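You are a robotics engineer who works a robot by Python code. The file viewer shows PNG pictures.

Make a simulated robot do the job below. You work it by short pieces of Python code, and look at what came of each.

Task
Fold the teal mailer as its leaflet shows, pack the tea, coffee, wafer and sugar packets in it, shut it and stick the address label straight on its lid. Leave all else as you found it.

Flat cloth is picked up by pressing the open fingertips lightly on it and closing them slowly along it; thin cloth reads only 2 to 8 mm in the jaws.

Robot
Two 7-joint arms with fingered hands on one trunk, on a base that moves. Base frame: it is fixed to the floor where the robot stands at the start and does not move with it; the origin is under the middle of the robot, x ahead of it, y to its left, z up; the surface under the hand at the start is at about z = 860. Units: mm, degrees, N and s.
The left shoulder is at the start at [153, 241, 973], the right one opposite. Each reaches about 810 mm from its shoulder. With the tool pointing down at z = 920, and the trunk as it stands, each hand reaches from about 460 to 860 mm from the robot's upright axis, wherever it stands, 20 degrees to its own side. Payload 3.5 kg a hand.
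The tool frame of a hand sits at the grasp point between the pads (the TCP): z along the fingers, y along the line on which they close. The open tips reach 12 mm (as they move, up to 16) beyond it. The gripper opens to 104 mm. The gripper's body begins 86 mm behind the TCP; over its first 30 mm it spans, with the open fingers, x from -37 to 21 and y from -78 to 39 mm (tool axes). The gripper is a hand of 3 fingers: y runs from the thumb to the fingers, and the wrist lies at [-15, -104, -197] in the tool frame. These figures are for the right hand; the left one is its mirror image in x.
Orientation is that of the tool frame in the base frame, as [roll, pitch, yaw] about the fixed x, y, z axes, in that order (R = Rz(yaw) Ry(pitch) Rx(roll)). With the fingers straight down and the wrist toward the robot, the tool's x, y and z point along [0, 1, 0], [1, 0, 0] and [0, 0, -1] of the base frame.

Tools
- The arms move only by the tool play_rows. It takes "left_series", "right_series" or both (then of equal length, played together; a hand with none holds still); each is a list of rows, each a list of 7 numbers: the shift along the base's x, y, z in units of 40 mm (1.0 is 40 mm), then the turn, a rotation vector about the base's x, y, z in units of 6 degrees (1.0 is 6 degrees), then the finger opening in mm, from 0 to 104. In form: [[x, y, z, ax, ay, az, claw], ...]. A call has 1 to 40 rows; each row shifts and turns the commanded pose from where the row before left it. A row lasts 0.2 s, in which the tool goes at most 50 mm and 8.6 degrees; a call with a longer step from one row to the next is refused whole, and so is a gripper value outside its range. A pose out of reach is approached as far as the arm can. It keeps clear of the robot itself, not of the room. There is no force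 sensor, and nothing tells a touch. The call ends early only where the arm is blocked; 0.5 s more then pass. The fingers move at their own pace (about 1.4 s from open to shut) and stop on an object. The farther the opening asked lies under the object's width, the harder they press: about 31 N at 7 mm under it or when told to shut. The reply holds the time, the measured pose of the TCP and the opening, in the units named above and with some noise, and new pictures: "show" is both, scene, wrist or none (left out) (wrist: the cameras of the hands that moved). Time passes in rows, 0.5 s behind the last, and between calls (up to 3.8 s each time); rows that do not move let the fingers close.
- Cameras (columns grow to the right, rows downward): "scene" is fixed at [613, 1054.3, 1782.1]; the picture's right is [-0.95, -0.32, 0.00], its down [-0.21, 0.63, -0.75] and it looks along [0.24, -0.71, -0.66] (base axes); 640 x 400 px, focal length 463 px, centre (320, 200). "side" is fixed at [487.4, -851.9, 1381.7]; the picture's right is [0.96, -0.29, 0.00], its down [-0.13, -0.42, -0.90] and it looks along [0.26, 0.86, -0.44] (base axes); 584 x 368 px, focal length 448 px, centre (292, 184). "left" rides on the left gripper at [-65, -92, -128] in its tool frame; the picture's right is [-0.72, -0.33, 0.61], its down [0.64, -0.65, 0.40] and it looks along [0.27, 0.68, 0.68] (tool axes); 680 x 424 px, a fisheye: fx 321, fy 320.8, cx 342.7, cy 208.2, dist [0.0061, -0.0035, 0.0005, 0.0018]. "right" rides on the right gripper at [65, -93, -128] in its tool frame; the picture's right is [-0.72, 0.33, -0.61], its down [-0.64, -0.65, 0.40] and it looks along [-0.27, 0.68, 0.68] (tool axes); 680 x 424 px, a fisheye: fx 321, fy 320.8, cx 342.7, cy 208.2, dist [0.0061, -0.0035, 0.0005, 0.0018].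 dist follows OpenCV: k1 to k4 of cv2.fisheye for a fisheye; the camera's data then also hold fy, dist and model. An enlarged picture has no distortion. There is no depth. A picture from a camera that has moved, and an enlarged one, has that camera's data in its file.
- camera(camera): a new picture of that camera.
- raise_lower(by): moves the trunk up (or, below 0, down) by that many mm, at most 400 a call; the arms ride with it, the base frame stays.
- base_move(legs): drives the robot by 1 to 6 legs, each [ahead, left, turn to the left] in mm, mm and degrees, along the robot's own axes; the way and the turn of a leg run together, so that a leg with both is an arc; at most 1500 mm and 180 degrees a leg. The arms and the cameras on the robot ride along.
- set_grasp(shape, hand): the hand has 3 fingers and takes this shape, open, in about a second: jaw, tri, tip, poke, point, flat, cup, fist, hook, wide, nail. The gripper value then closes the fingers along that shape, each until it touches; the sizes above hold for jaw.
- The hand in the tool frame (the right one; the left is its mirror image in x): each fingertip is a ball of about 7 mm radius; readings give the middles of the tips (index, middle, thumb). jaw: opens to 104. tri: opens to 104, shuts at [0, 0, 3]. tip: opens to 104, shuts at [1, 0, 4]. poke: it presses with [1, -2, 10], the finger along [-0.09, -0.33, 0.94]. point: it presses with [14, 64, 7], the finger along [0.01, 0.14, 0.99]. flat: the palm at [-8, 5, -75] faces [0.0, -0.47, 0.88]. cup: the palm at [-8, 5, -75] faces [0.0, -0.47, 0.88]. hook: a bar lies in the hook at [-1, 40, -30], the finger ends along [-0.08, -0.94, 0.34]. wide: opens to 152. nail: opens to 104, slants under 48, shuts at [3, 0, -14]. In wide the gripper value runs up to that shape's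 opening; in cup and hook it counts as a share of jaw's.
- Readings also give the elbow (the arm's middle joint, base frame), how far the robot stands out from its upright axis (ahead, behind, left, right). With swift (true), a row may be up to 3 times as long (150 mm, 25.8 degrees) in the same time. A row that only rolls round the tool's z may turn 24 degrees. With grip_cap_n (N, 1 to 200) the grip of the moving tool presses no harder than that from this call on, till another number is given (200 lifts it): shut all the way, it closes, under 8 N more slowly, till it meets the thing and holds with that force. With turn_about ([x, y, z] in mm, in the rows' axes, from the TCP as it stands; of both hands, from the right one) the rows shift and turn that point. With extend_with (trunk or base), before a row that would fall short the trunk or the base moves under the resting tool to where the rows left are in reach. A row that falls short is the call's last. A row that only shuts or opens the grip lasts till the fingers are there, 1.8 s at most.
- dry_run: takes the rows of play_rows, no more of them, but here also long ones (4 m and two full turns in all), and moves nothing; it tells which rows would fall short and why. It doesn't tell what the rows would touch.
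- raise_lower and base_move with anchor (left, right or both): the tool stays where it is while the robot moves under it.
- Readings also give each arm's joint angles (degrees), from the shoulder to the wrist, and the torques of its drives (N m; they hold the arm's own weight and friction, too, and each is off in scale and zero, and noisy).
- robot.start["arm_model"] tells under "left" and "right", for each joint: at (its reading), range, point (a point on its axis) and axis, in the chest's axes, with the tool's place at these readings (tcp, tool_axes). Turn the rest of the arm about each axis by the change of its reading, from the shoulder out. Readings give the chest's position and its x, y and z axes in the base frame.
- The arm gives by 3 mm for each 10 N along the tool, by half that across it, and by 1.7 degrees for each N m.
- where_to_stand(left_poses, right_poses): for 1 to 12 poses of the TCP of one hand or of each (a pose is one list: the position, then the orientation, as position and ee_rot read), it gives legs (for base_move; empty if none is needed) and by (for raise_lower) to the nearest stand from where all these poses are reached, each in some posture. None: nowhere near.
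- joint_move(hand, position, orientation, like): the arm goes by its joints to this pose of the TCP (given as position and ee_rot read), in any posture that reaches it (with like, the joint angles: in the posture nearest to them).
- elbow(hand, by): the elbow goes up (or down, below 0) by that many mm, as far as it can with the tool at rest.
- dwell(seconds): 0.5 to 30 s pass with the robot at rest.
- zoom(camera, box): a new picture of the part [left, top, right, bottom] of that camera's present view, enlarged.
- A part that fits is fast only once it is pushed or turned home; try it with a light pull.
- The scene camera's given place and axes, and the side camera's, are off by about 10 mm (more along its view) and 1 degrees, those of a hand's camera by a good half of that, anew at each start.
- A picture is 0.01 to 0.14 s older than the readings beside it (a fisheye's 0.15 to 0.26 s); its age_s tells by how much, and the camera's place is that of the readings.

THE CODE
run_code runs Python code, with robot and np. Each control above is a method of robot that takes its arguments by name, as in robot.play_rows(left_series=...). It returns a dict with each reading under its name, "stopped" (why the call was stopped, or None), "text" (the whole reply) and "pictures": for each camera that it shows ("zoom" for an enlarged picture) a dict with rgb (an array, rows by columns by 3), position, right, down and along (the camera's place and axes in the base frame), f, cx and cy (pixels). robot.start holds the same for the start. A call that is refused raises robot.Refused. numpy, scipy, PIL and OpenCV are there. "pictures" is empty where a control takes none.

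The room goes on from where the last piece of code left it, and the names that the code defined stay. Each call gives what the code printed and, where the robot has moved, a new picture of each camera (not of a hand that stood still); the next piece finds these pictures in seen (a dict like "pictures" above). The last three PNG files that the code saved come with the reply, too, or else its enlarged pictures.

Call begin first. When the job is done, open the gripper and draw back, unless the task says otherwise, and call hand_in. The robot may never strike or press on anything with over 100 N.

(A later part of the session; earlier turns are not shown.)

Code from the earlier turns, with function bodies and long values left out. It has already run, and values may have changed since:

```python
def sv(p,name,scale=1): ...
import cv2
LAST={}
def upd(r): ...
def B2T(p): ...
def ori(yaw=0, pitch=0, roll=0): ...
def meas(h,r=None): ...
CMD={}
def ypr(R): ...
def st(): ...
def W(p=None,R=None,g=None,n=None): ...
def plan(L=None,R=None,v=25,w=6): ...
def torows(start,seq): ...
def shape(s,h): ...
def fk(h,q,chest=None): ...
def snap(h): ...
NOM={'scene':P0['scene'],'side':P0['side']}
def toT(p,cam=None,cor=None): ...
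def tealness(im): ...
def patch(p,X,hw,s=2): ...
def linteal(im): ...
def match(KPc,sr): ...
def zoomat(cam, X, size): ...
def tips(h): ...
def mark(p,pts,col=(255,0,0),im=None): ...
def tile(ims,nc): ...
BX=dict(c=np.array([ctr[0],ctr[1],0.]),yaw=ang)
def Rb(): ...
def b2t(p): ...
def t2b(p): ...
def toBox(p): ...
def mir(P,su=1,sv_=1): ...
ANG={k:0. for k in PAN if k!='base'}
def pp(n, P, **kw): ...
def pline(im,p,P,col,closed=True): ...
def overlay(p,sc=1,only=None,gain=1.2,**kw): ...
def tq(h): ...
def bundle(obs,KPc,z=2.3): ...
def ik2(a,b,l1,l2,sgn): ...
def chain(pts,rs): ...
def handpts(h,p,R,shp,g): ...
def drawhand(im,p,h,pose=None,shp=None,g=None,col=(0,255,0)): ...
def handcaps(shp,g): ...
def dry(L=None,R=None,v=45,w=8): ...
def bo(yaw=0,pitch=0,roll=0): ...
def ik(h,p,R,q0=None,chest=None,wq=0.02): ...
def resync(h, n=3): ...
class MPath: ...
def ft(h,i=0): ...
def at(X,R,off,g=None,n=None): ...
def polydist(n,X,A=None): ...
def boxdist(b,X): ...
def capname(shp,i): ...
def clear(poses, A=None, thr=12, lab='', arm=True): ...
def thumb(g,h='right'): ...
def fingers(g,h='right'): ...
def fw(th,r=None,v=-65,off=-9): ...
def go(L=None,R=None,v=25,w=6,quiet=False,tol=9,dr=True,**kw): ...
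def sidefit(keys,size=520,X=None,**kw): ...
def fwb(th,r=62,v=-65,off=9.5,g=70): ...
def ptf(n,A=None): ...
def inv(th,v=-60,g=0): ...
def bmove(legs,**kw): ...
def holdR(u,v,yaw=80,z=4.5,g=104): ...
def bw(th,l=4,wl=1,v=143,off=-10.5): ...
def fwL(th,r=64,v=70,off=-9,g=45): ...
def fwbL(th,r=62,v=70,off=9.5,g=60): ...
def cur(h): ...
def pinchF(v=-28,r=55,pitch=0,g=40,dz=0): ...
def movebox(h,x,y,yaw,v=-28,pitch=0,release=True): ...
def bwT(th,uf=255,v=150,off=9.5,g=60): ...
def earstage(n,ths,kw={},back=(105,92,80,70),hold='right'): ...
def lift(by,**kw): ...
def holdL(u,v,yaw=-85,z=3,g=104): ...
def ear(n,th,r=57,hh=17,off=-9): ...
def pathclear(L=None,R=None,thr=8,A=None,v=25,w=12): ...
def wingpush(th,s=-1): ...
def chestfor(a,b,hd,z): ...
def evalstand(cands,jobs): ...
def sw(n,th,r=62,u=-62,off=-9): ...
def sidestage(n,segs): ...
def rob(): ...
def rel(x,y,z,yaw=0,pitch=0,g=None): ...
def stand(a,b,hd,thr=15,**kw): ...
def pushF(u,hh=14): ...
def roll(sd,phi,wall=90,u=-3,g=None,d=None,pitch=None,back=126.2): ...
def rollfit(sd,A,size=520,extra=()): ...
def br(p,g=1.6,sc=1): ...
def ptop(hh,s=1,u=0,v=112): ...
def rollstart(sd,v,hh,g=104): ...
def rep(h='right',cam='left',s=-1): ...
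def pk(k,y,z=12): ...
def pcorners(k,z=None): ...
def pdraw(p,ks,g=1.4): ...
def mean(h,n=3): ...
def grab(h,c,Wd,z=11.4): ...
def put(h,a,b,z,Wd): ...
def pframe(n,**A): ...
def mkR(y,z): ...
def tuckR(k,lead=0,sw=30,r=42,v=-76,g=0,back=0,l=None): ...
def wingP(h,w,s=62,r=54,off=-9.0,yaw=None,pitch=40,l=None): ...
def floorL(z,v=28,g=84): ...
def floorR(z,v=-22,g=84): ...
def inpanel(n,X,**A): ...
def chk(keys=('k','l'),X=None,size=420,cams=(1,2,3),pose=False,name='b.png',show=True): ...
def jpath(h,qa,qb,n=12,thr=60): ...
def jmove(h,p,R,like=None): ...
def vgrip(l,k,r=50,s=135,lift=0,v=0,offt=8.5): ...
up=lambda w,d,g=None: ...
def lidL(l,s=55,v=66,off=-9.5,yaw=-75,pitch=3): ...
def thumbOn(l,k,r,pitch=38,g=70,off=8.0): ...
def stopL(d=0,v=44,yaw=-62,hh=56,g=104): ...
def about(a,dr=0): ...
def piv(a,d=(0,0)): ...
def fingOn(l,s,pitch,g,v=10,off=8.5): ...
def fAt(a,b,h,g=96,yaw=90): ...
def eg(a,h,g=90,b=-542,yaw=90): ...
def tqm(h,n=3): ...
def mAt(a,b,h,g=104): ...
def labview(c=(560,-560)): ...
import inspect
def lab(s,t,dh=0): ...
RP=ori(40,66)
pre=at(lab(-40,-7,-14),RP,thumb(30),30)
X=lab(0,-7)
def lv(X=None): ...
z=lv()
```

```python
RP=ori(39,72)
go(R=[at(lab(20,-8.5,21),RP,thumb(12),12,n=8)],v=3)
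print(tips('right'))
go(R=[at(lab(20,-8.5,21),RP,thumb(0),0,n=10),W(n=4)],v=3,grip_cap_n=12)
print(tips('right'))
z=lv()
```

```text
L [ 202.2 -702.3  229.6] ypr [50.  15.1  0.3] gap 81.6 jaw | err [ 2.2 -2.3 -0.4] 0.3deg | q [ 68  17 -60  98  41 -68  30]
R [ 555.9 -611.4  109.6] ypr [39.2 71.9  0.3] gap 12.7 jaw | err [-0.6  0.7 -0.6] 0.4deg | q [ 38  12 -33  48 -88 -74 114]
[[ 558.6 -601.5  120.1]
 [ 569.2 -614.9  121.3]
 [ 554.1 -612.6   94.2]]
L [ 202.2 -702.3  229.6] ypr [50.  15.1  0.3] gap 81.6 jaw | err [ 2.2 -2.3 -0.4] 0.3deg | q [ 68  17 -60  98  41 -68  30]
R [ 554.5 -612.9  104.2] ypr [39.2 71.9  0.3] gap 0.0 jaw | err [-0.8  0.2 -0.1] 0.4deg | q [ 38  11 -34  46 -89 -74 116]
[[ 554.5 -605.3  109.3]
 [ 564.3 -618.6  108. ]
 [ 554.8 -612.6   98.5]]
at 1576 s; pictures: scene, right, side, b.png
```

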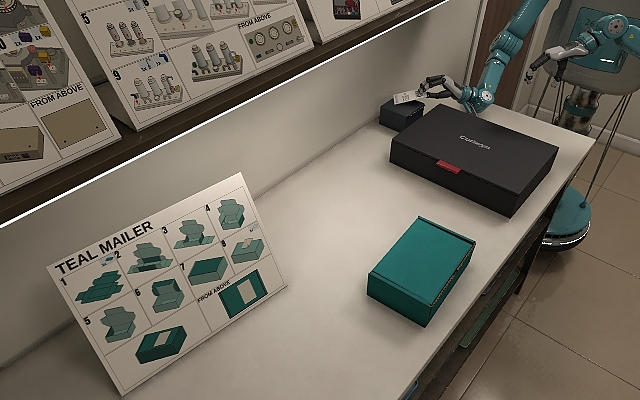

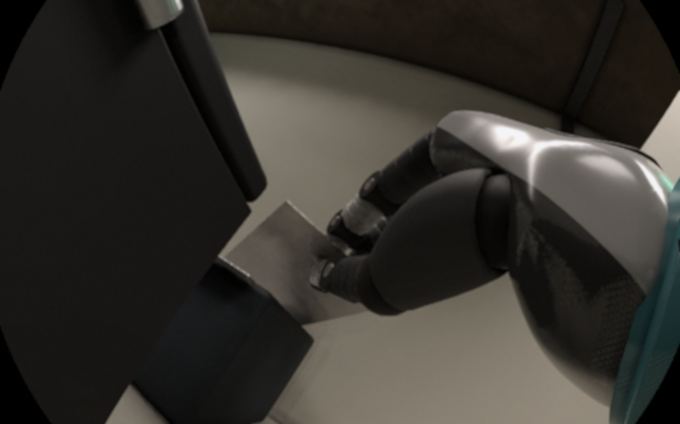

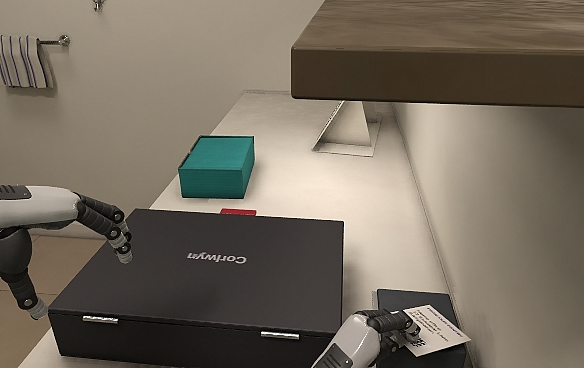

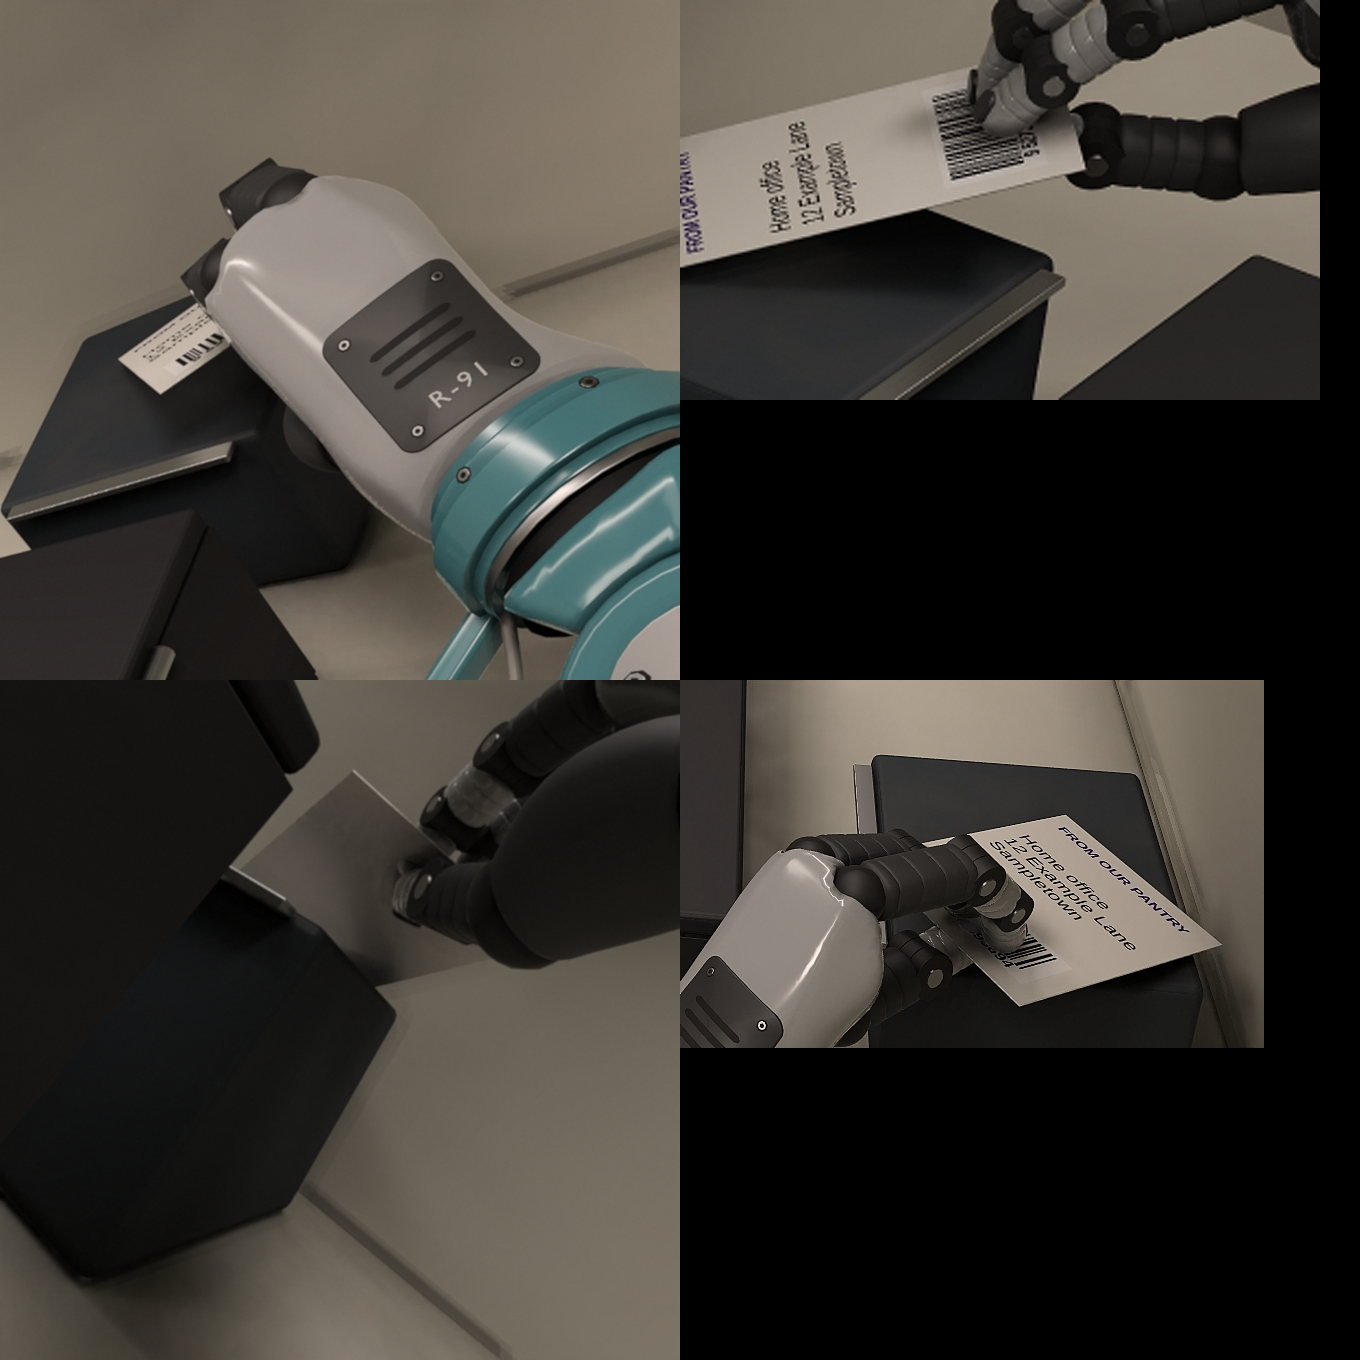

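```python
pg=CMD['right'][0].copy()
go(R=[W(pg+[0,0,20])],v=2.5)
print(tips('right'))
z=lv(lab(50,0,25))
```

```text
L [ 202.2 -702.2  229.6] ypr [50.  15.1  0.3] gap 81.6 jaw | err [ 2.2 -2.2 -0.4] 0.3deg | q [ 68  17 -60  98  41 -68  30]
R [ 555.  -613.5  123.5] ypr [39.2 71.9  0.3] gap 0.0 jaw | err [-0.3 -0.4 -0.8] 0.4deg | q [ 36  13 -33  54 -87 -74 110]
[[ 554.9 -605.8  128.6]
 [ 564.7 -619.1  127.3]
 [ 555.2 -613.1  117.8]]
at 1578 s; pictures: scene, right, side, b.png
```

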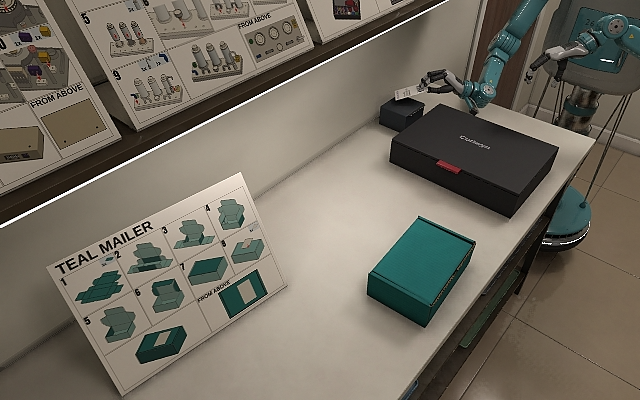

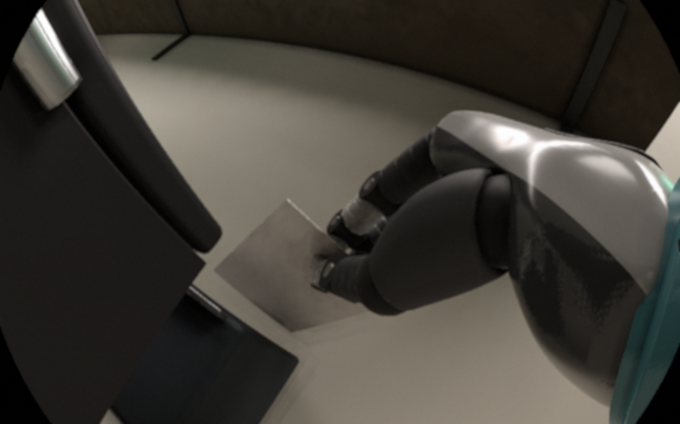

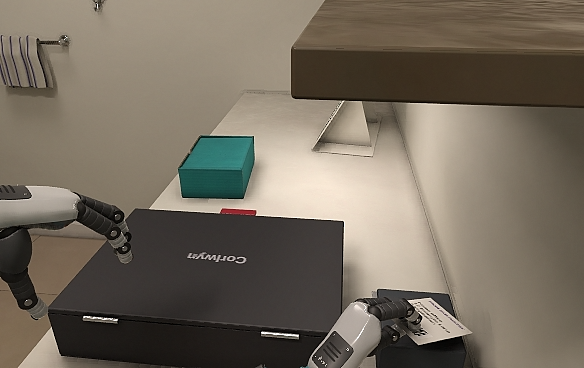

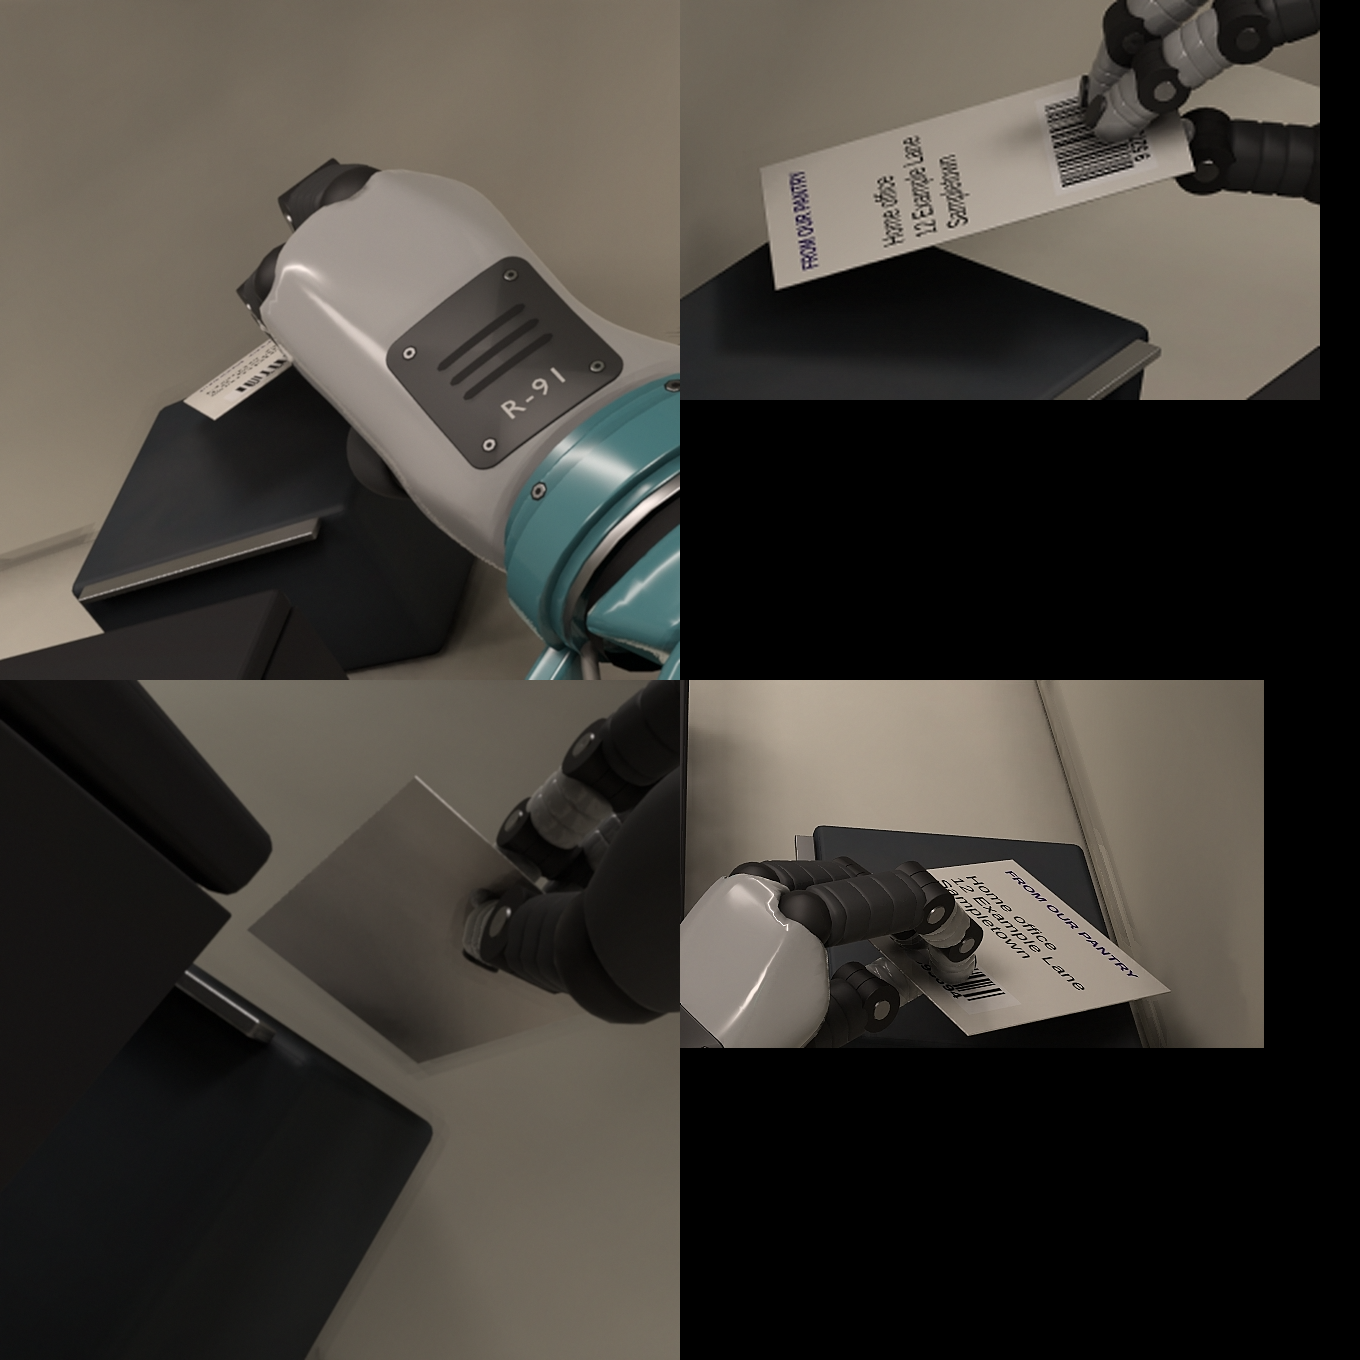

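```python
wp=[W(pg+[-25,-20,90]),W([450,-680,250],ori(75,65))]
pathclear(R=wp,thr=25)
go(R=wp,v=10,w=3)
print(tips('right'))
```

```text
L [ 202.2 -702.3  229.7] ypr [50.  15.1  0.3] gap 81.6 jaw | err [ 2.2 -2.3 -0.3] 0.3deg | q [ 68  17 -60  98  41 -68  30]
R [ 449.5 -679.   250.4] ypr [75.3 64.8  0.2] gap 0.0 jaw | err [-0.5  1.   0.4] 0.4deg | q [ 18  35 -28 118 -51 -53  75]
[[ 445.1 -672.3  254.8]
 [ 460.8 -677.4  253.7]
 [ 449.3 -679.3  244.7]]
at 1582 s; pictures: scene, right, side
```

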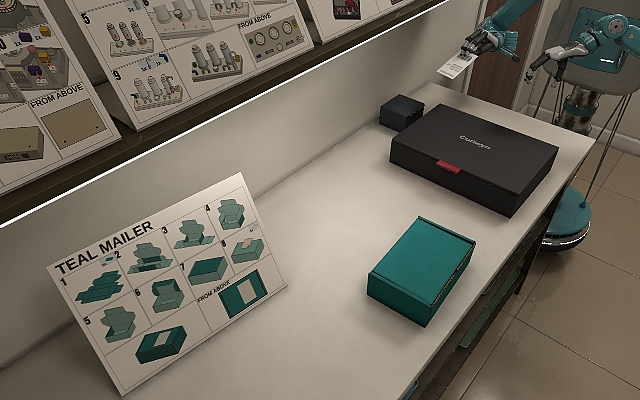

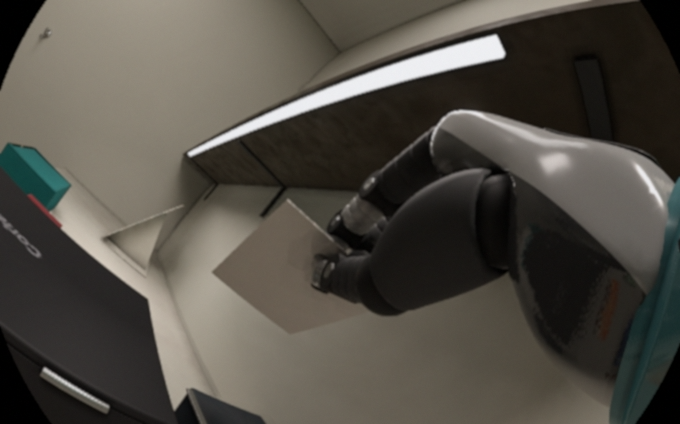

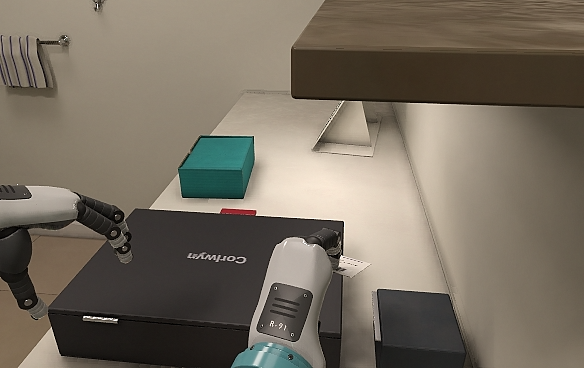

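```python
def rz(): 
    return upd(robot.zoom(camera='right',box=[190,170,400,360]))['pictures']['zoom']
za=rz();upd(robot.dwell(seconds=4));zb=rz()
print(za['rgb'].shape,za['f'])
d=np.clip(128+3*(za['rgb'].astype(int)-zb['rgb'].astype(int)),0,255).astype(np.uint8)
sv(tile([za['rgb'],zb['rgb'],d],3) if za['rgb'].shape[1]<660 else tile([za['rgb'],zb['rgb'],d],2),'b.png')
print(tips('right'))
```

```text
(680, 680, 3) 899.0
[[ 445.1 -672.2  254.7]
 [ 460.8 -677.3  253.6]
 [ 449.4 -679.1  244.6]]
at 1586 s; pictures: scene, side, b.png
```

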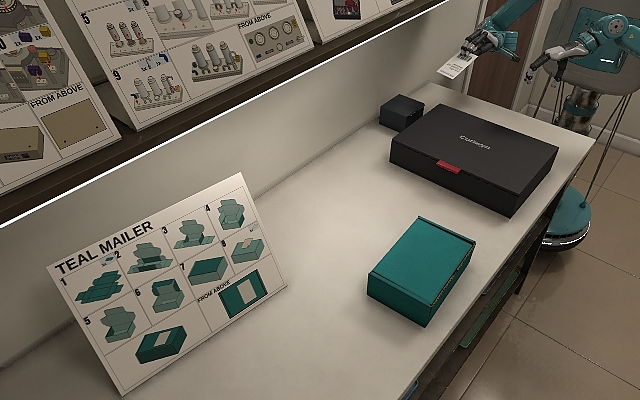

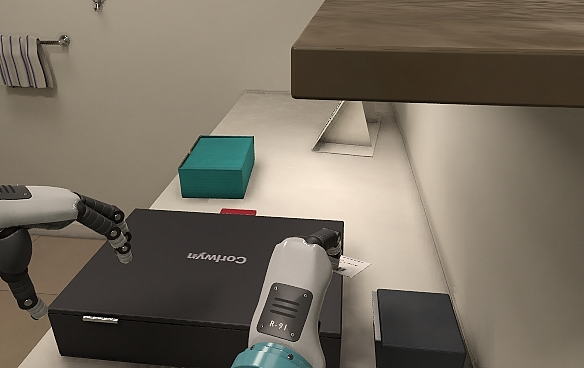

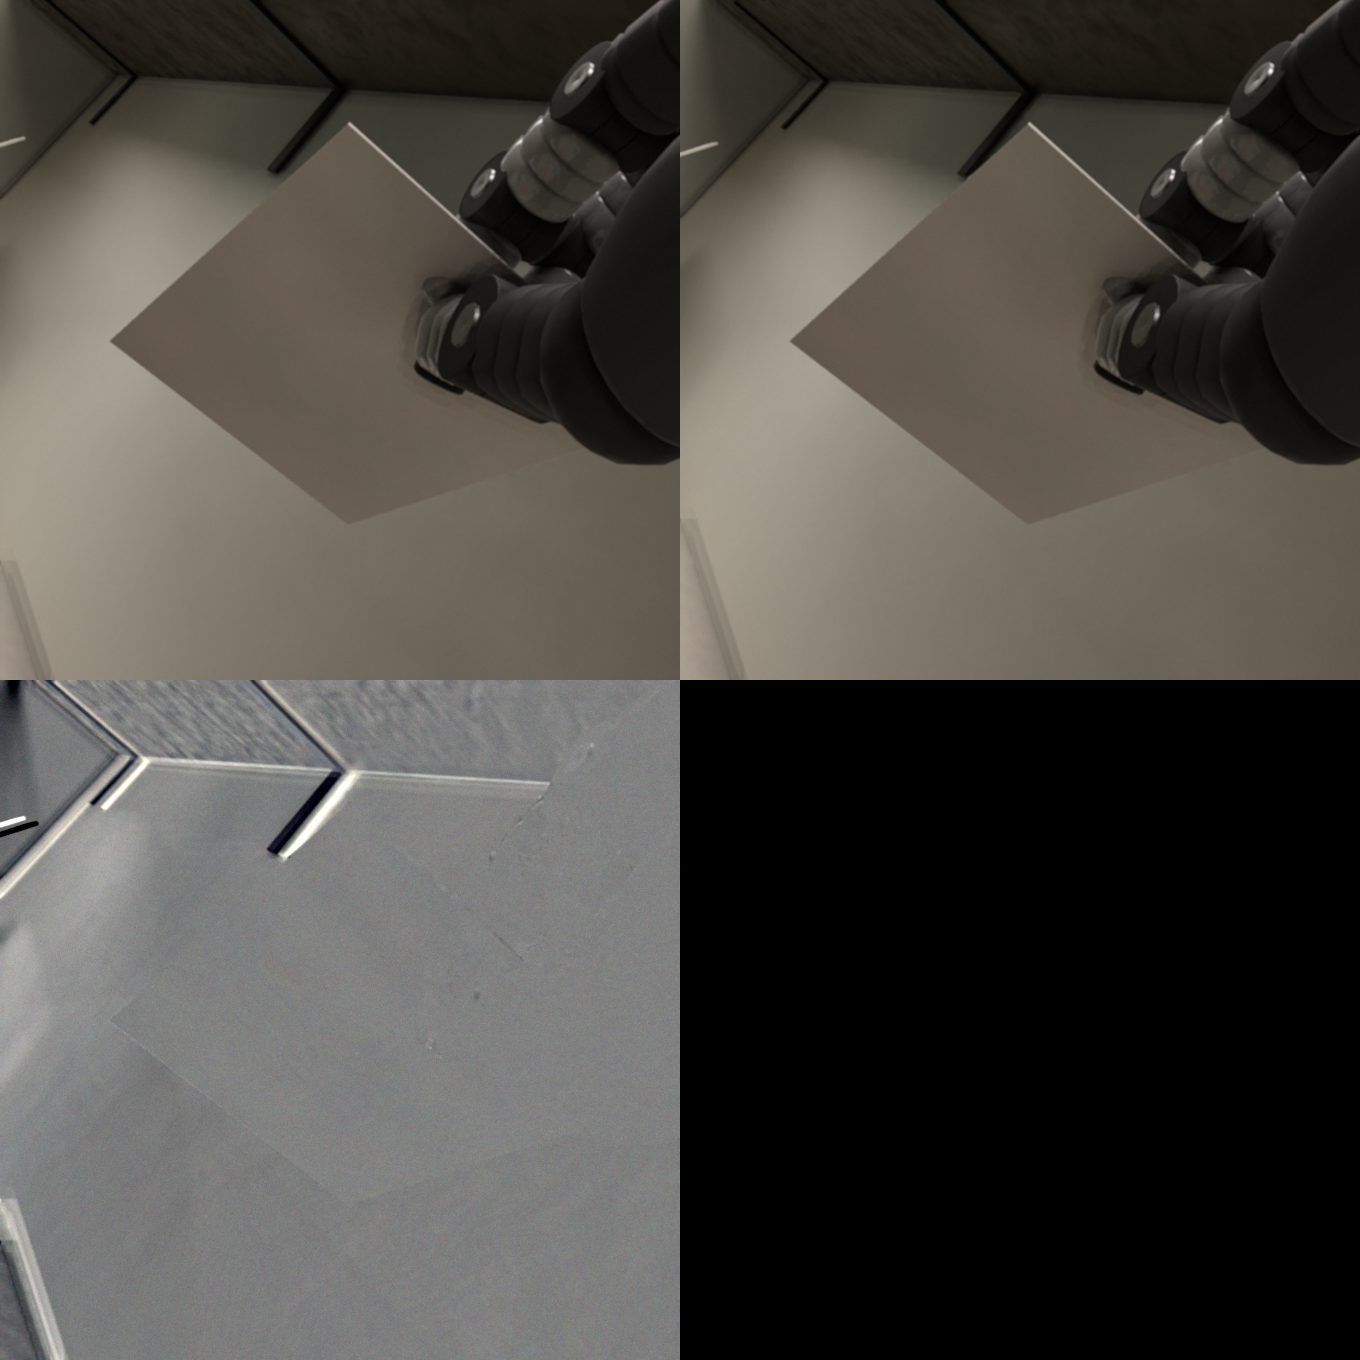

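```python
Lw=[rel(500,190,280,-15,20,60)];Rw=[rel(570,-200,270,0,60)]
pathclear(L=Lw,R=Rw,thr=30)
go(L=Lw,R=Rw,v=14,w=4)
stand(-100,-1265,89.4);print(rob());st()
```

```text
L [ -21.5 -746.1  277.1] ypr [74.1 19.9  0.1] gap 60.4 jaw | err [ 3.3 -2.5 -2.9] 0.3deg | q [ 58  53 -44 131  41 -77  47]
R [ 364.3 -677.2  270.9] ypr [89.8 59.8  0. ] gap 0.0 jaw | err [-1.6  0.6  0.9] 0.4deg | q [ 27  36 -35 123 -33 -51  64]
base None [  -99.6 -1264.3] 89.0 chest [  -98.9 -1237.6   412.6]
(array([  -99.6, -1264.3,     0. ]), 89.0)
L [-278.1 -764.5  276.9] ypr [73.8 20.   0.1] gap 60.4 jaw | err [0. 0. 0.] 0.0deg | q [ 58  53 -44 131  41 -77  47]
R [ 107.7 -697.4  270.2] ypr [89.3 59.8 -0. ] gap 0.0 jaw | err [0. 0. 0.] 0.0deg | q [ 27  36 -35 123 -33 -51  64]
at 1593 s; pictures: scene, right, left, side
```

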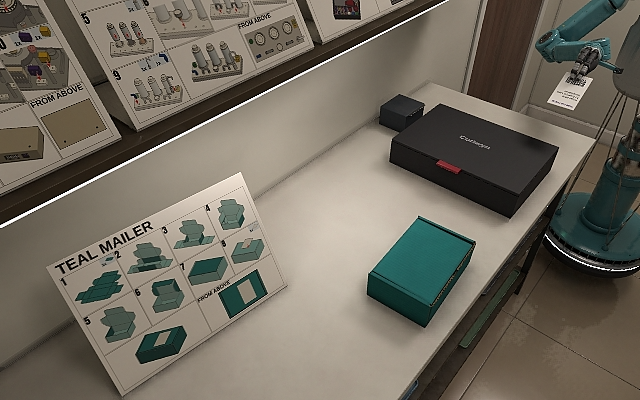

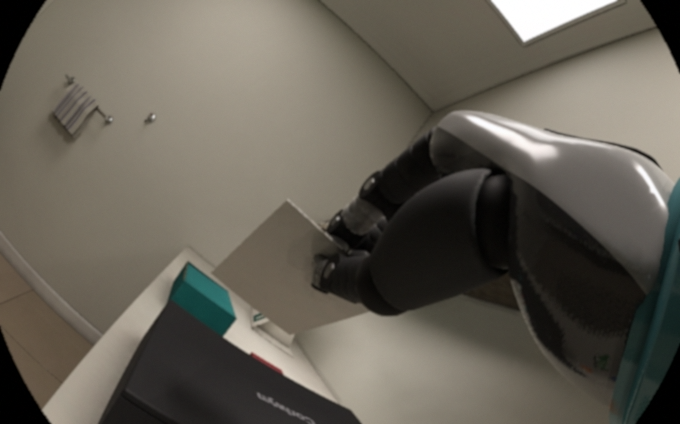

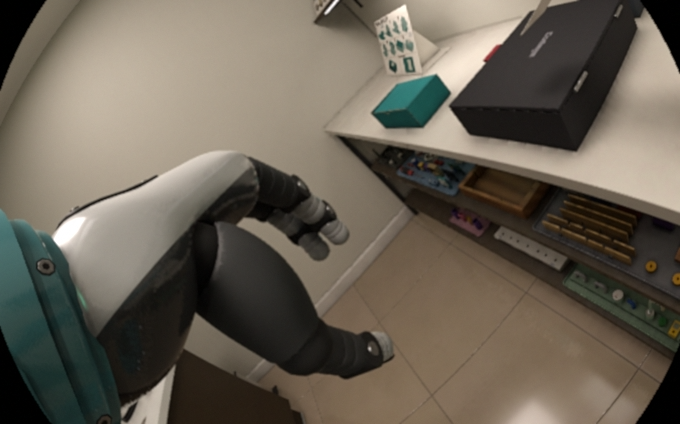

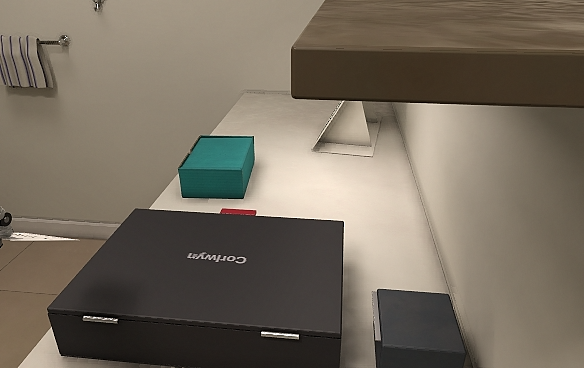

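```python
stand(-440,-1270,89)
stand(-440,-1270,0)
stand(-440,-600,0)
print(rob());st()
```

```text
base None [ -433.  -1275.2] 88.4 chest [ -431.1 -1241.2   412.6]
base None [ -439.5 -1262.6] 1.7 chest [ -410.5 -1265.    411.9]
base None [-432.8 -602.1] -1.0 chest [-404.1 -603.7  412.4]
(array([-432.8, -602.1,    0. ]), -1.0)
L [  68.6 -422.9  277.5] ypr [-16.1  19.8   0. ] gap 60.4 jaw | err [0. 0. 0.] 0.0deg | q [ 58  53 -44 131  41 -77  47]
R [ 135.8 -807.7  271.6] ypr [-0.6 60.  -0. ] gap 0.0 jaw | err [0. 0. 0.] 0.0deg | q [ 27  36 -35 123 -33 -51  64]
at 1604 s; pictures: scene, right, left, side
```

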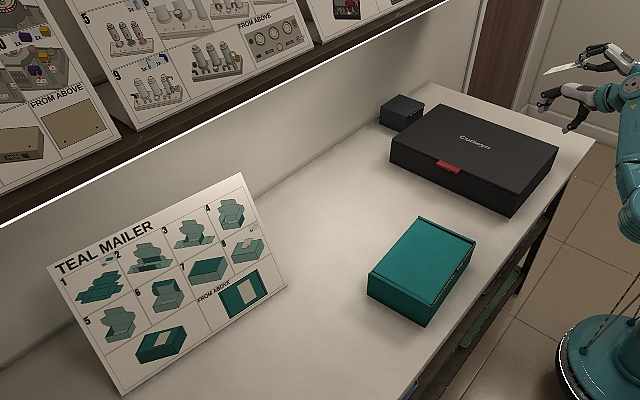

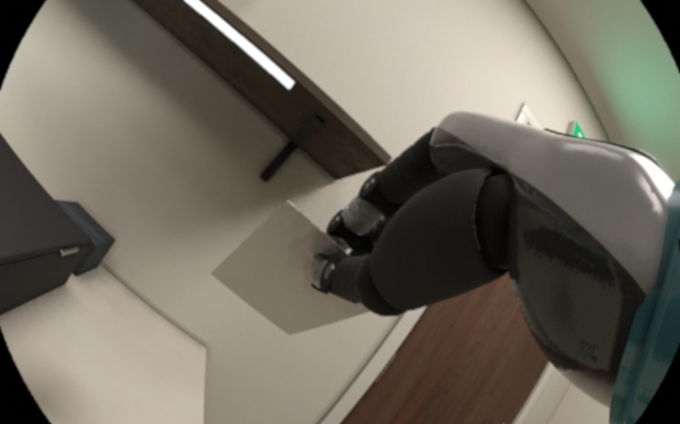

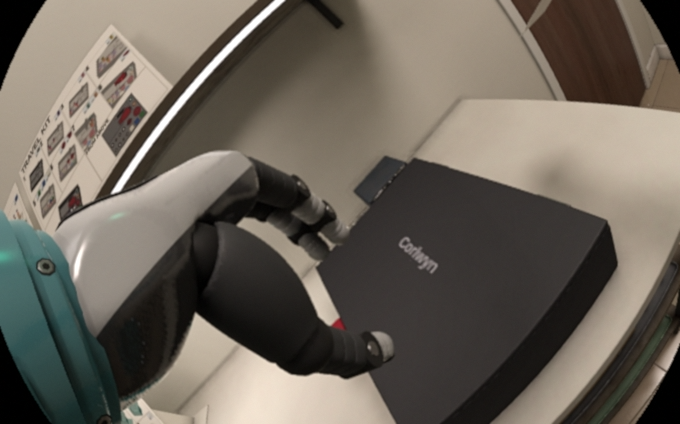

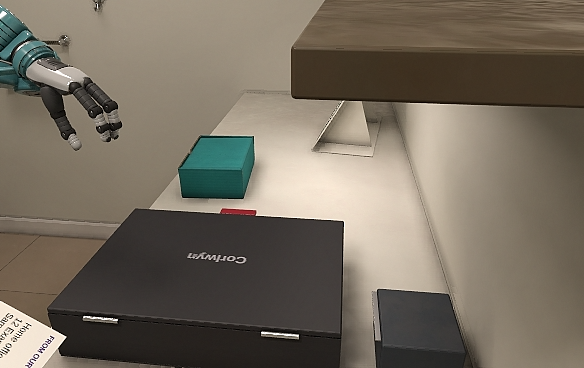

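```python
print(BX,ANG)
jobs={'right':[W([107,-2,100],ori(4,77)),W([107,-2,160],ori(4,77)),W([60,-2,100],ori(4,77))],
      'left':[W([188,12,95],ori(-50,15)),W([188,12,95],ori(-70,25)),W([188,12,95],ori(-30,10)),W([188,12,180],ori(-50,15))]}
for H in (410,350,300):
    try: evalstand([(a,b,hd,H) for a,b,hd in [(-440,60,0),(-440,130,0),(-480,100,0),(-420,160,-15),(-440,220,-20),(-400,100,-10)]],jobs)
    except Exception as ex: print(ex);break
```

```text
{'c': array([144.6,  27.8,   0. ]), 'yaw': np.float64(4.0472101068574595)} {'f': np.float64(89.55921942075027), 'b': np.float64(92.81321546320525), 'l': np.float64(86.1852422559314), 'k': 90, 'efl': 90, 'ebl': 90, 'sl': np.float64(86.34367762389573), 'tl': 90, 'il': np.float64(88.28685257022035), 'wl': np.float64(88.06308121183935), 'efr': 90, 'ebr': 90, 'sr': np.float64(88.29008767329337), 'tr': 90, 'ir': 90, 'wr': np.float64(87.08430048478641), 'tilt': np.float64(-0.2627229489908969)}
(-440, 60, 0, 410) r:41j2,45j2,43j6 l:27j2,17j4,14j2,18j2
(-440, 130, 0, 410) r:45j7,46j4,45j6 l:14j2,X6,4j2,9j2
(-480, 100, 0, 410) r:43j7,49j2,46j6 l:X5,X26,-10j4,X5
(-420, 160, -15, 410) r:37j7,47j2,42j7 l:39j2,38j2,26j2,32j2
(-440, 220, -20, 410) r:15j2,17j2,18j2 l:34j2,33j2,22j2,30j2
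(-400, 100, -10, 410) r:41j2,45j2,45j2 l:44j2,42j2,29j2,34j2
(-440, 60, 0, 350) r:45j2,37j4,40j4 l:32j2,28j2,21j2,23j2
(-440, 130, 0, 350) r:43j4,31j4,35j4 l:20j2,17j2,10j2,14j2
(-480, 100, 0, 350) r:49j2,41j4,43j4 l:17j2,X4,9j2,11j2
(-420, 160, -15, 350) r:47j2,39j4,41j4 l:42j2,44j2,32j2,37j2
(-440, 220, -20, 350) r:39j7,48j4,44j7 l:38j2,40j2,28j2,34j2
(-400, 100, -10, 350) r:45j2,34j4,38j4 l:46j2,47j2,34j2,38j2
(-440, 60, 0, 300) r:36j4,27j4,28j4 l:34j2,32j2,24j2,25j2
(-440, 130, 0, 300) r:30j4,21j4,23j4 l:22j2,21j2,14j2,16j2
(-480, 100, 0, 300) r:40j4,31j4,31j4 l:21j2,18j2,13j2,15j2
(-420, 160, -15, 300) r:38j4,29j4,29j4 l:43j2,46j2,34j2,38j2
(-440, 220, -20, 300) r:46j4,37j4,36j4 l:40j2,43j2,31j2,36j2
(-400, 100, -10, 300) r:34j4,24j4,26j4 l:46j4,49j2,32j6,36j6
at 1604 s; pictures: none, as the robot has not moved
```

```python
stand(-425,135,-1)
stand(-425,135,-12)
print(rob());st()
z=upd(robot.zoom(camera='scene',box=[180,215,290,335]))['pictures']['zoom']
sv(z['rgb'],'b.png')
```

```text
base None [-424.4  153. ] -1.3 chest [-396.5  148.2  413.1]
base None [-422.7  131. ] -12.0 chest [-395.7  124.3  412.1]
(array([-422.7,  131. ,    0. ]), -12.0)
L [101.8 214.5 276.9] ypr [-27.   19.9   0. ] gap 60.4 jaw | err [0. 0. 0.] 0.0deg | q [ 58  53 -44 131  41 -77  47]
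R [  95.8 -178.4  269.5] ypr [-11.4  59.8   0. ] gap 0.0 jaw | err [0. 0. 0.] 0.0deg | q [ 27  36 -35 123 -33 -51  64]
at 1609 s; pictures: scene, right, left, side, b.png
```

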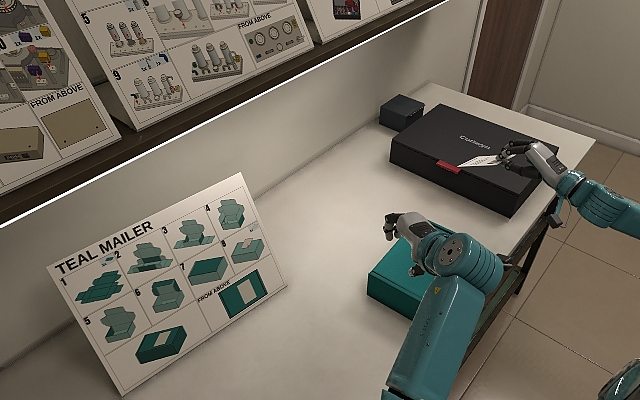

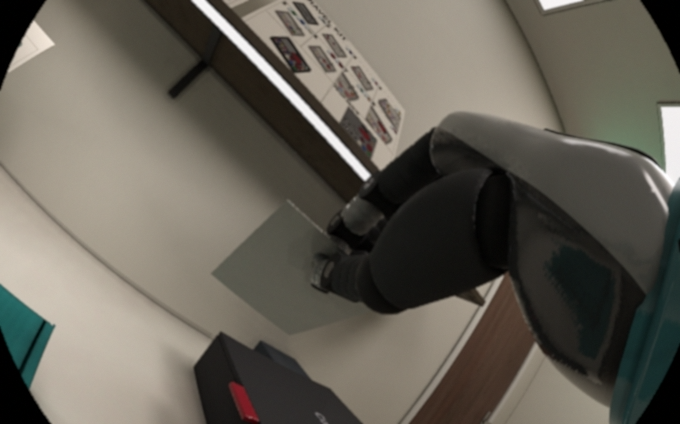

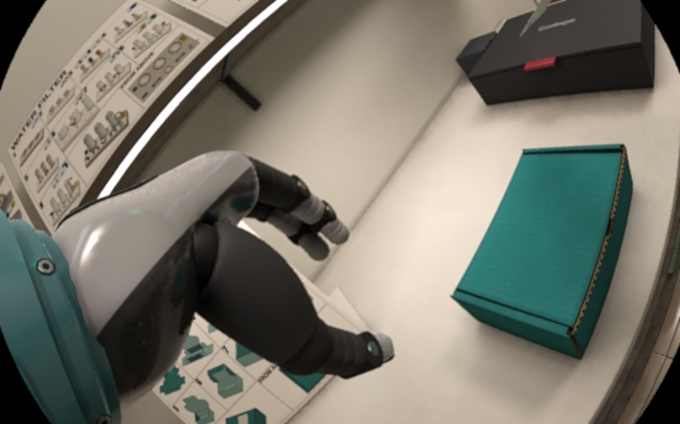

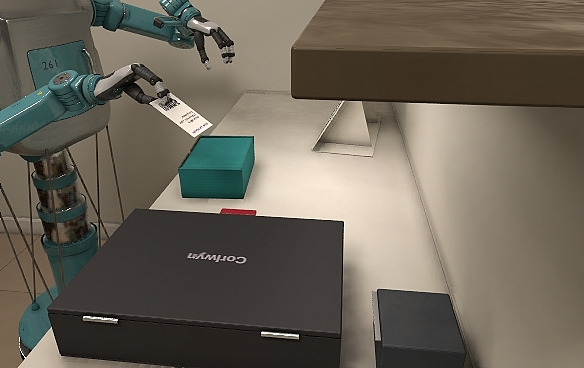

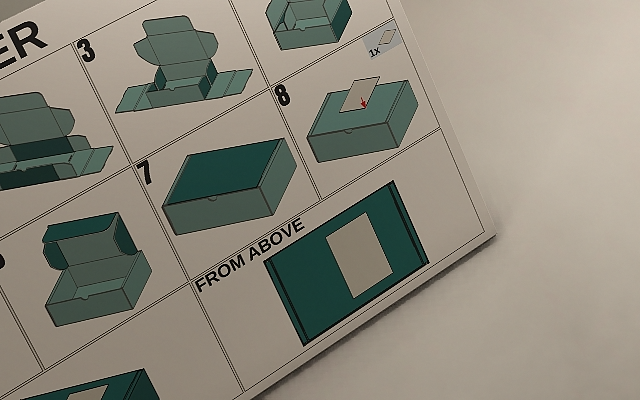

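```python
z=upd(robot.zoom(camera='scene',box=[213,258,278,328]))['pictures']['zoom']
sv(z['rgb'],'b.png');zl=z
src=np.float32([(265,260),(393,180),(429,263),(305,346)]);dst=np.float32([(77.5,117.5),(77.5,-117.5),(-77.5,-117.5),(-77.5,117.5)])
Hm=cv2.getPerspectiveTransform(src,dst)
q=cv2.perspectiveTransform(np.float32([[(326,237),(366,212),(393,274),(354,300)]]),Hm)[0];print(q,q.mean(0))
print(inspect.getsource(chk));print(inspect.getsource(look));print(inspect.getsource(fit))
```

```text
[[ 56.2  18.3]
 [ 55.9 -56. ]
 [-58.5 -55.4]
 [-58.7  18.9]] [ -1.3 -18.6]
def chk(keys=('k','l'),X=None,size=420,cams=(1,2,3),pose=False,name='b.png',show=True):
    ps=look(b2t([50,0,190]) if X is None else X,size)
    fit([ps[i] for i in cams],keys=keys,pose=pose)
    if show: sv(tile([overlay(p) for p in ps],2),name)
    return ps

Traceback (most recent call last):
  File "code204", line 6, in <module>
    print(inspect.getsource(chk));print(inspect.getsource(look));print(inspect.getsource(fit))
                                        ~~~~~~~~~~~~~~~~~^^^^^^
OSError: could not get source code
at 1609 s; pictures: b.png
```

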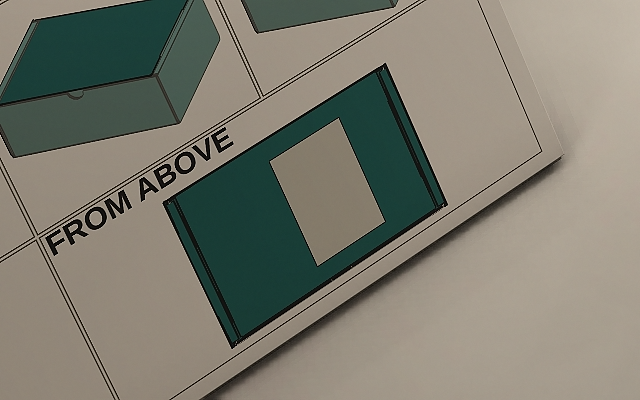

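```python
src=np.float32([(163,202),(386,63),(448,206),(232,349)])
Hm=cv2.getPerspectiveTransform(src,dst)
q=cv2.perspectiveTransform(np.float32([[(269,162),(340,118),(385,222),(317,267)]]),Hm)[0];print(q,q.mean(0))
Lw=[W([60,170,215],ori(-22,28),60)];Rw=[W([90,-60,190],ori(0,70)),W([100,-2,150],ori(4,77))]
pathclear(L=Lw,R=Rw,thr=30)
```

```text
[[ 56.2  18.2]
 [ 55.6 -57.4]
 [-55.8 -56.5]
 [-56.1  17.9]] [ -0.  -19.5]
3 L IK e=0 q=[49, 48, -49, 138, 19, -80, 57]
4 L IK e=0 q=[47, 47, -51, 139, 13, -81, 59]
5 L IK e=0 q=[45, 45, -54, 140, 7, -82, 61]
6 L IK e=0 q=[45, 45, -54, 140, 7, -82, 61]
7 L IK e=0 q=[45, 45, -54, 140, 7, -82, 61]
8 L IK e=0 q=[45, 45, -54, 140, 7, -82, 61]
at 1609 s; pictures: none, as the robot has not moved
```

```python
print(toT(NOM['scene'],'scene')['position'],toT(NOM['side'],'side')['position'])
Lw=[W([45,300,170],ori(-25,35),60)]
pathclear(L=Lw,R=Rw,thr=30)
go(L=Lw,R=Rw,v=12,w=4)
ps=chk(('l','b','f'),X=b2t([0,0,90]),pose=True,cams=(0,1,2,3),size=340)
print(BX)
```

```text
[-158.8  729.   894.1] [  459.  -1045.7   524.7]
1 L IK e=0 q=[44, 64, -42, 138, 29, -64, 54]
2 L IK e=0 q=[36, 69, -41, 141, 21, -58, 60]
3 L IK e=0 q=[28, 75, -40, 142, 10, -51, 68]
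4 L IK e=0 q=[19, 79, -40, 142, -5, -46, 79]
5 L IK e=0 q=[11, 83, -41, 142, -21, -44, 92]
6 L IK e=0 q=[11, 83, -41, 142, -21, -44, 93]
7 L IK e=0 q=[11, 83, -41, 142, -21, -44, 93]
8 L IK e=0 q=[11, 83, -41, 142, -21, -44, 93]
L [ 45.4 298.8 169.9] ypr [-24.9  34.8  -0. ] gap 60.4 jaw | err [ 0.4 -1.2 -0.1] 0.2deg | q [  7  81 -36 142 -19 -44  90]
R [100.2  -3.7 150.8] ypr [ 3.9 77.2 -0.1] gap 0.0 jaw | err [ 0.2 -1.7  0.8] 0.2deg | q [  21   16  -52   90 -108  -42  124]
fit {'x': 143.2, 'y': 30.4, 'yaw': 4.0, 'l': 86.8, 'b': 93.0, 'f': 89.7} med 0.65 [322, 104, 155, 200]
{'c': array([143.2,  30.4,   0. ]), 'yaw': np.float64(4.046653994622454)}
at 1614 s; pictures: scene, right, left, side, b.png
```

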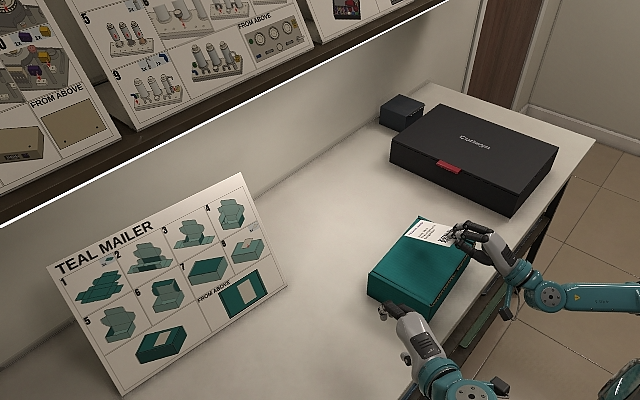

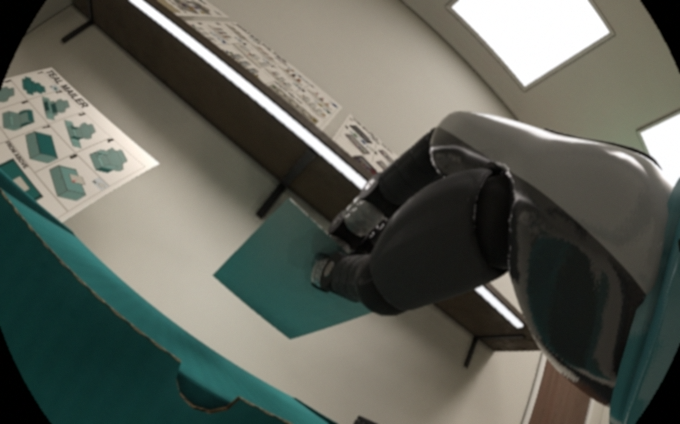

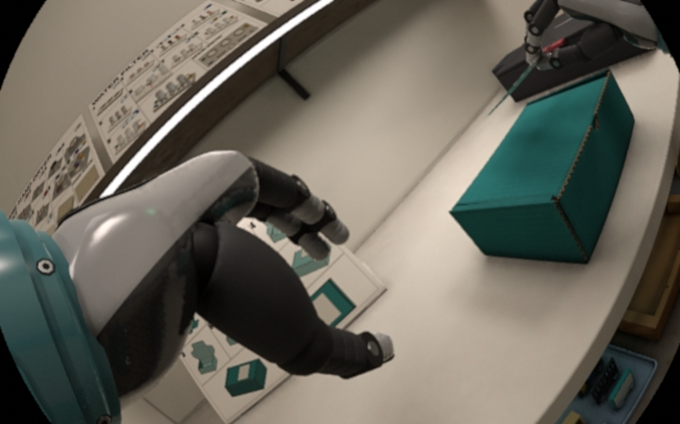

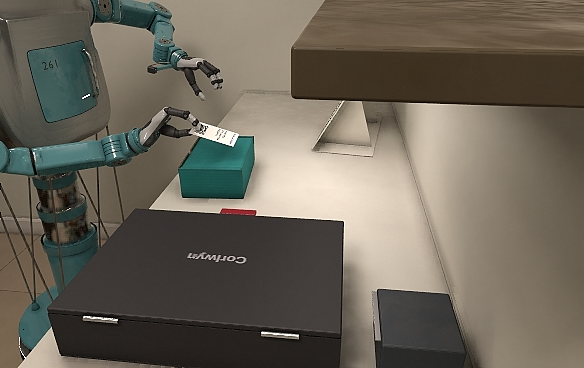

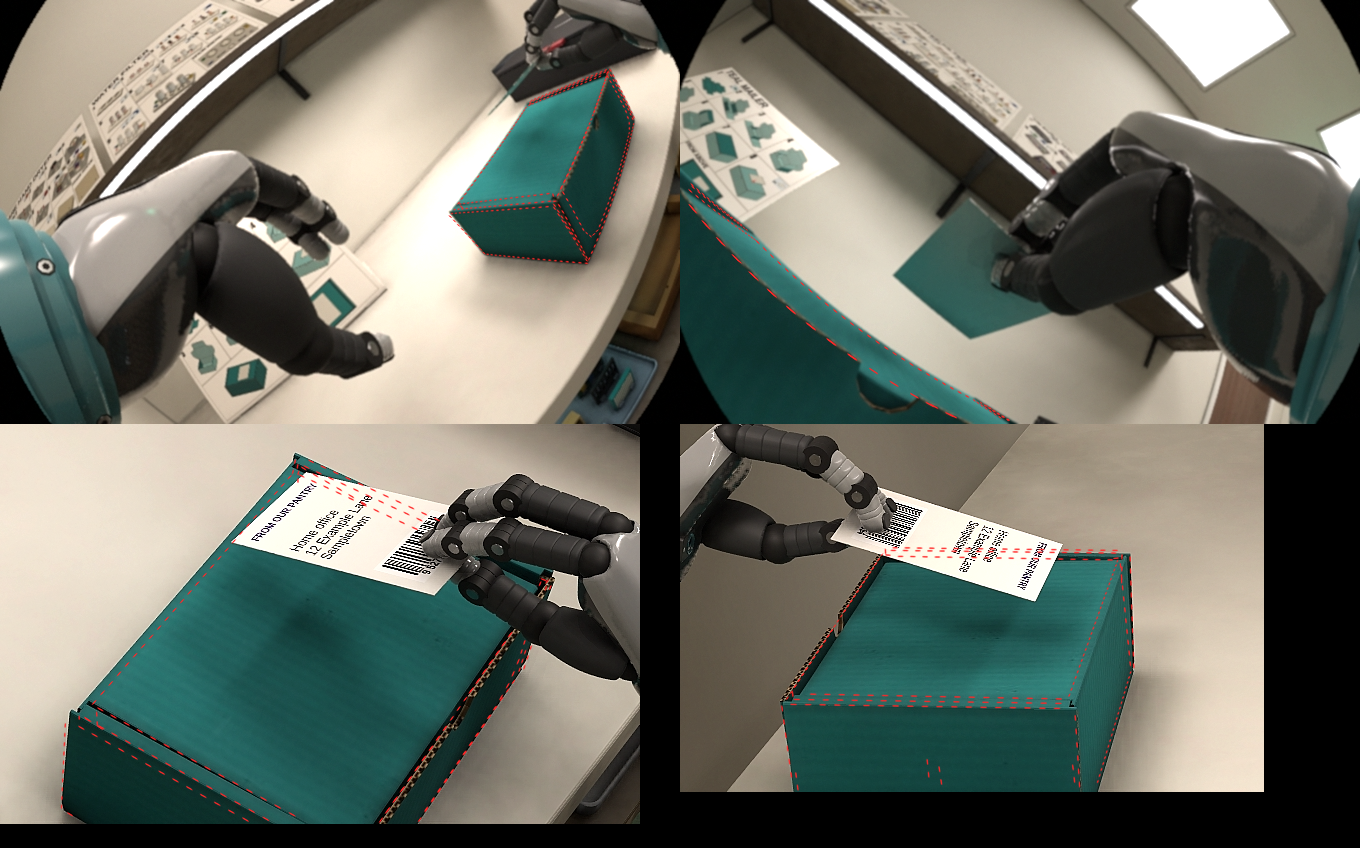

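```python
Xl=np.array([138,8,140.])
zs=[zoomat('scene',Xl,220),zoomat('side',Xl,200),zoomat('right',Xl,190),zoomat('left',Xl,200)]
pm=mean('right',2);Rm=meas('right')[1]
sv(tile([x['rgb'] for x in zs],2),'b.png');print([x['rgb'].shape for x in zs],pm)
```

```text
[(400, 640, 3), (368, 584, 3), (680, 680, 3), (680, 680, 3)] [100.1  -4.  150.8]
at 1615 s; pictures: scene, side, b.png
```

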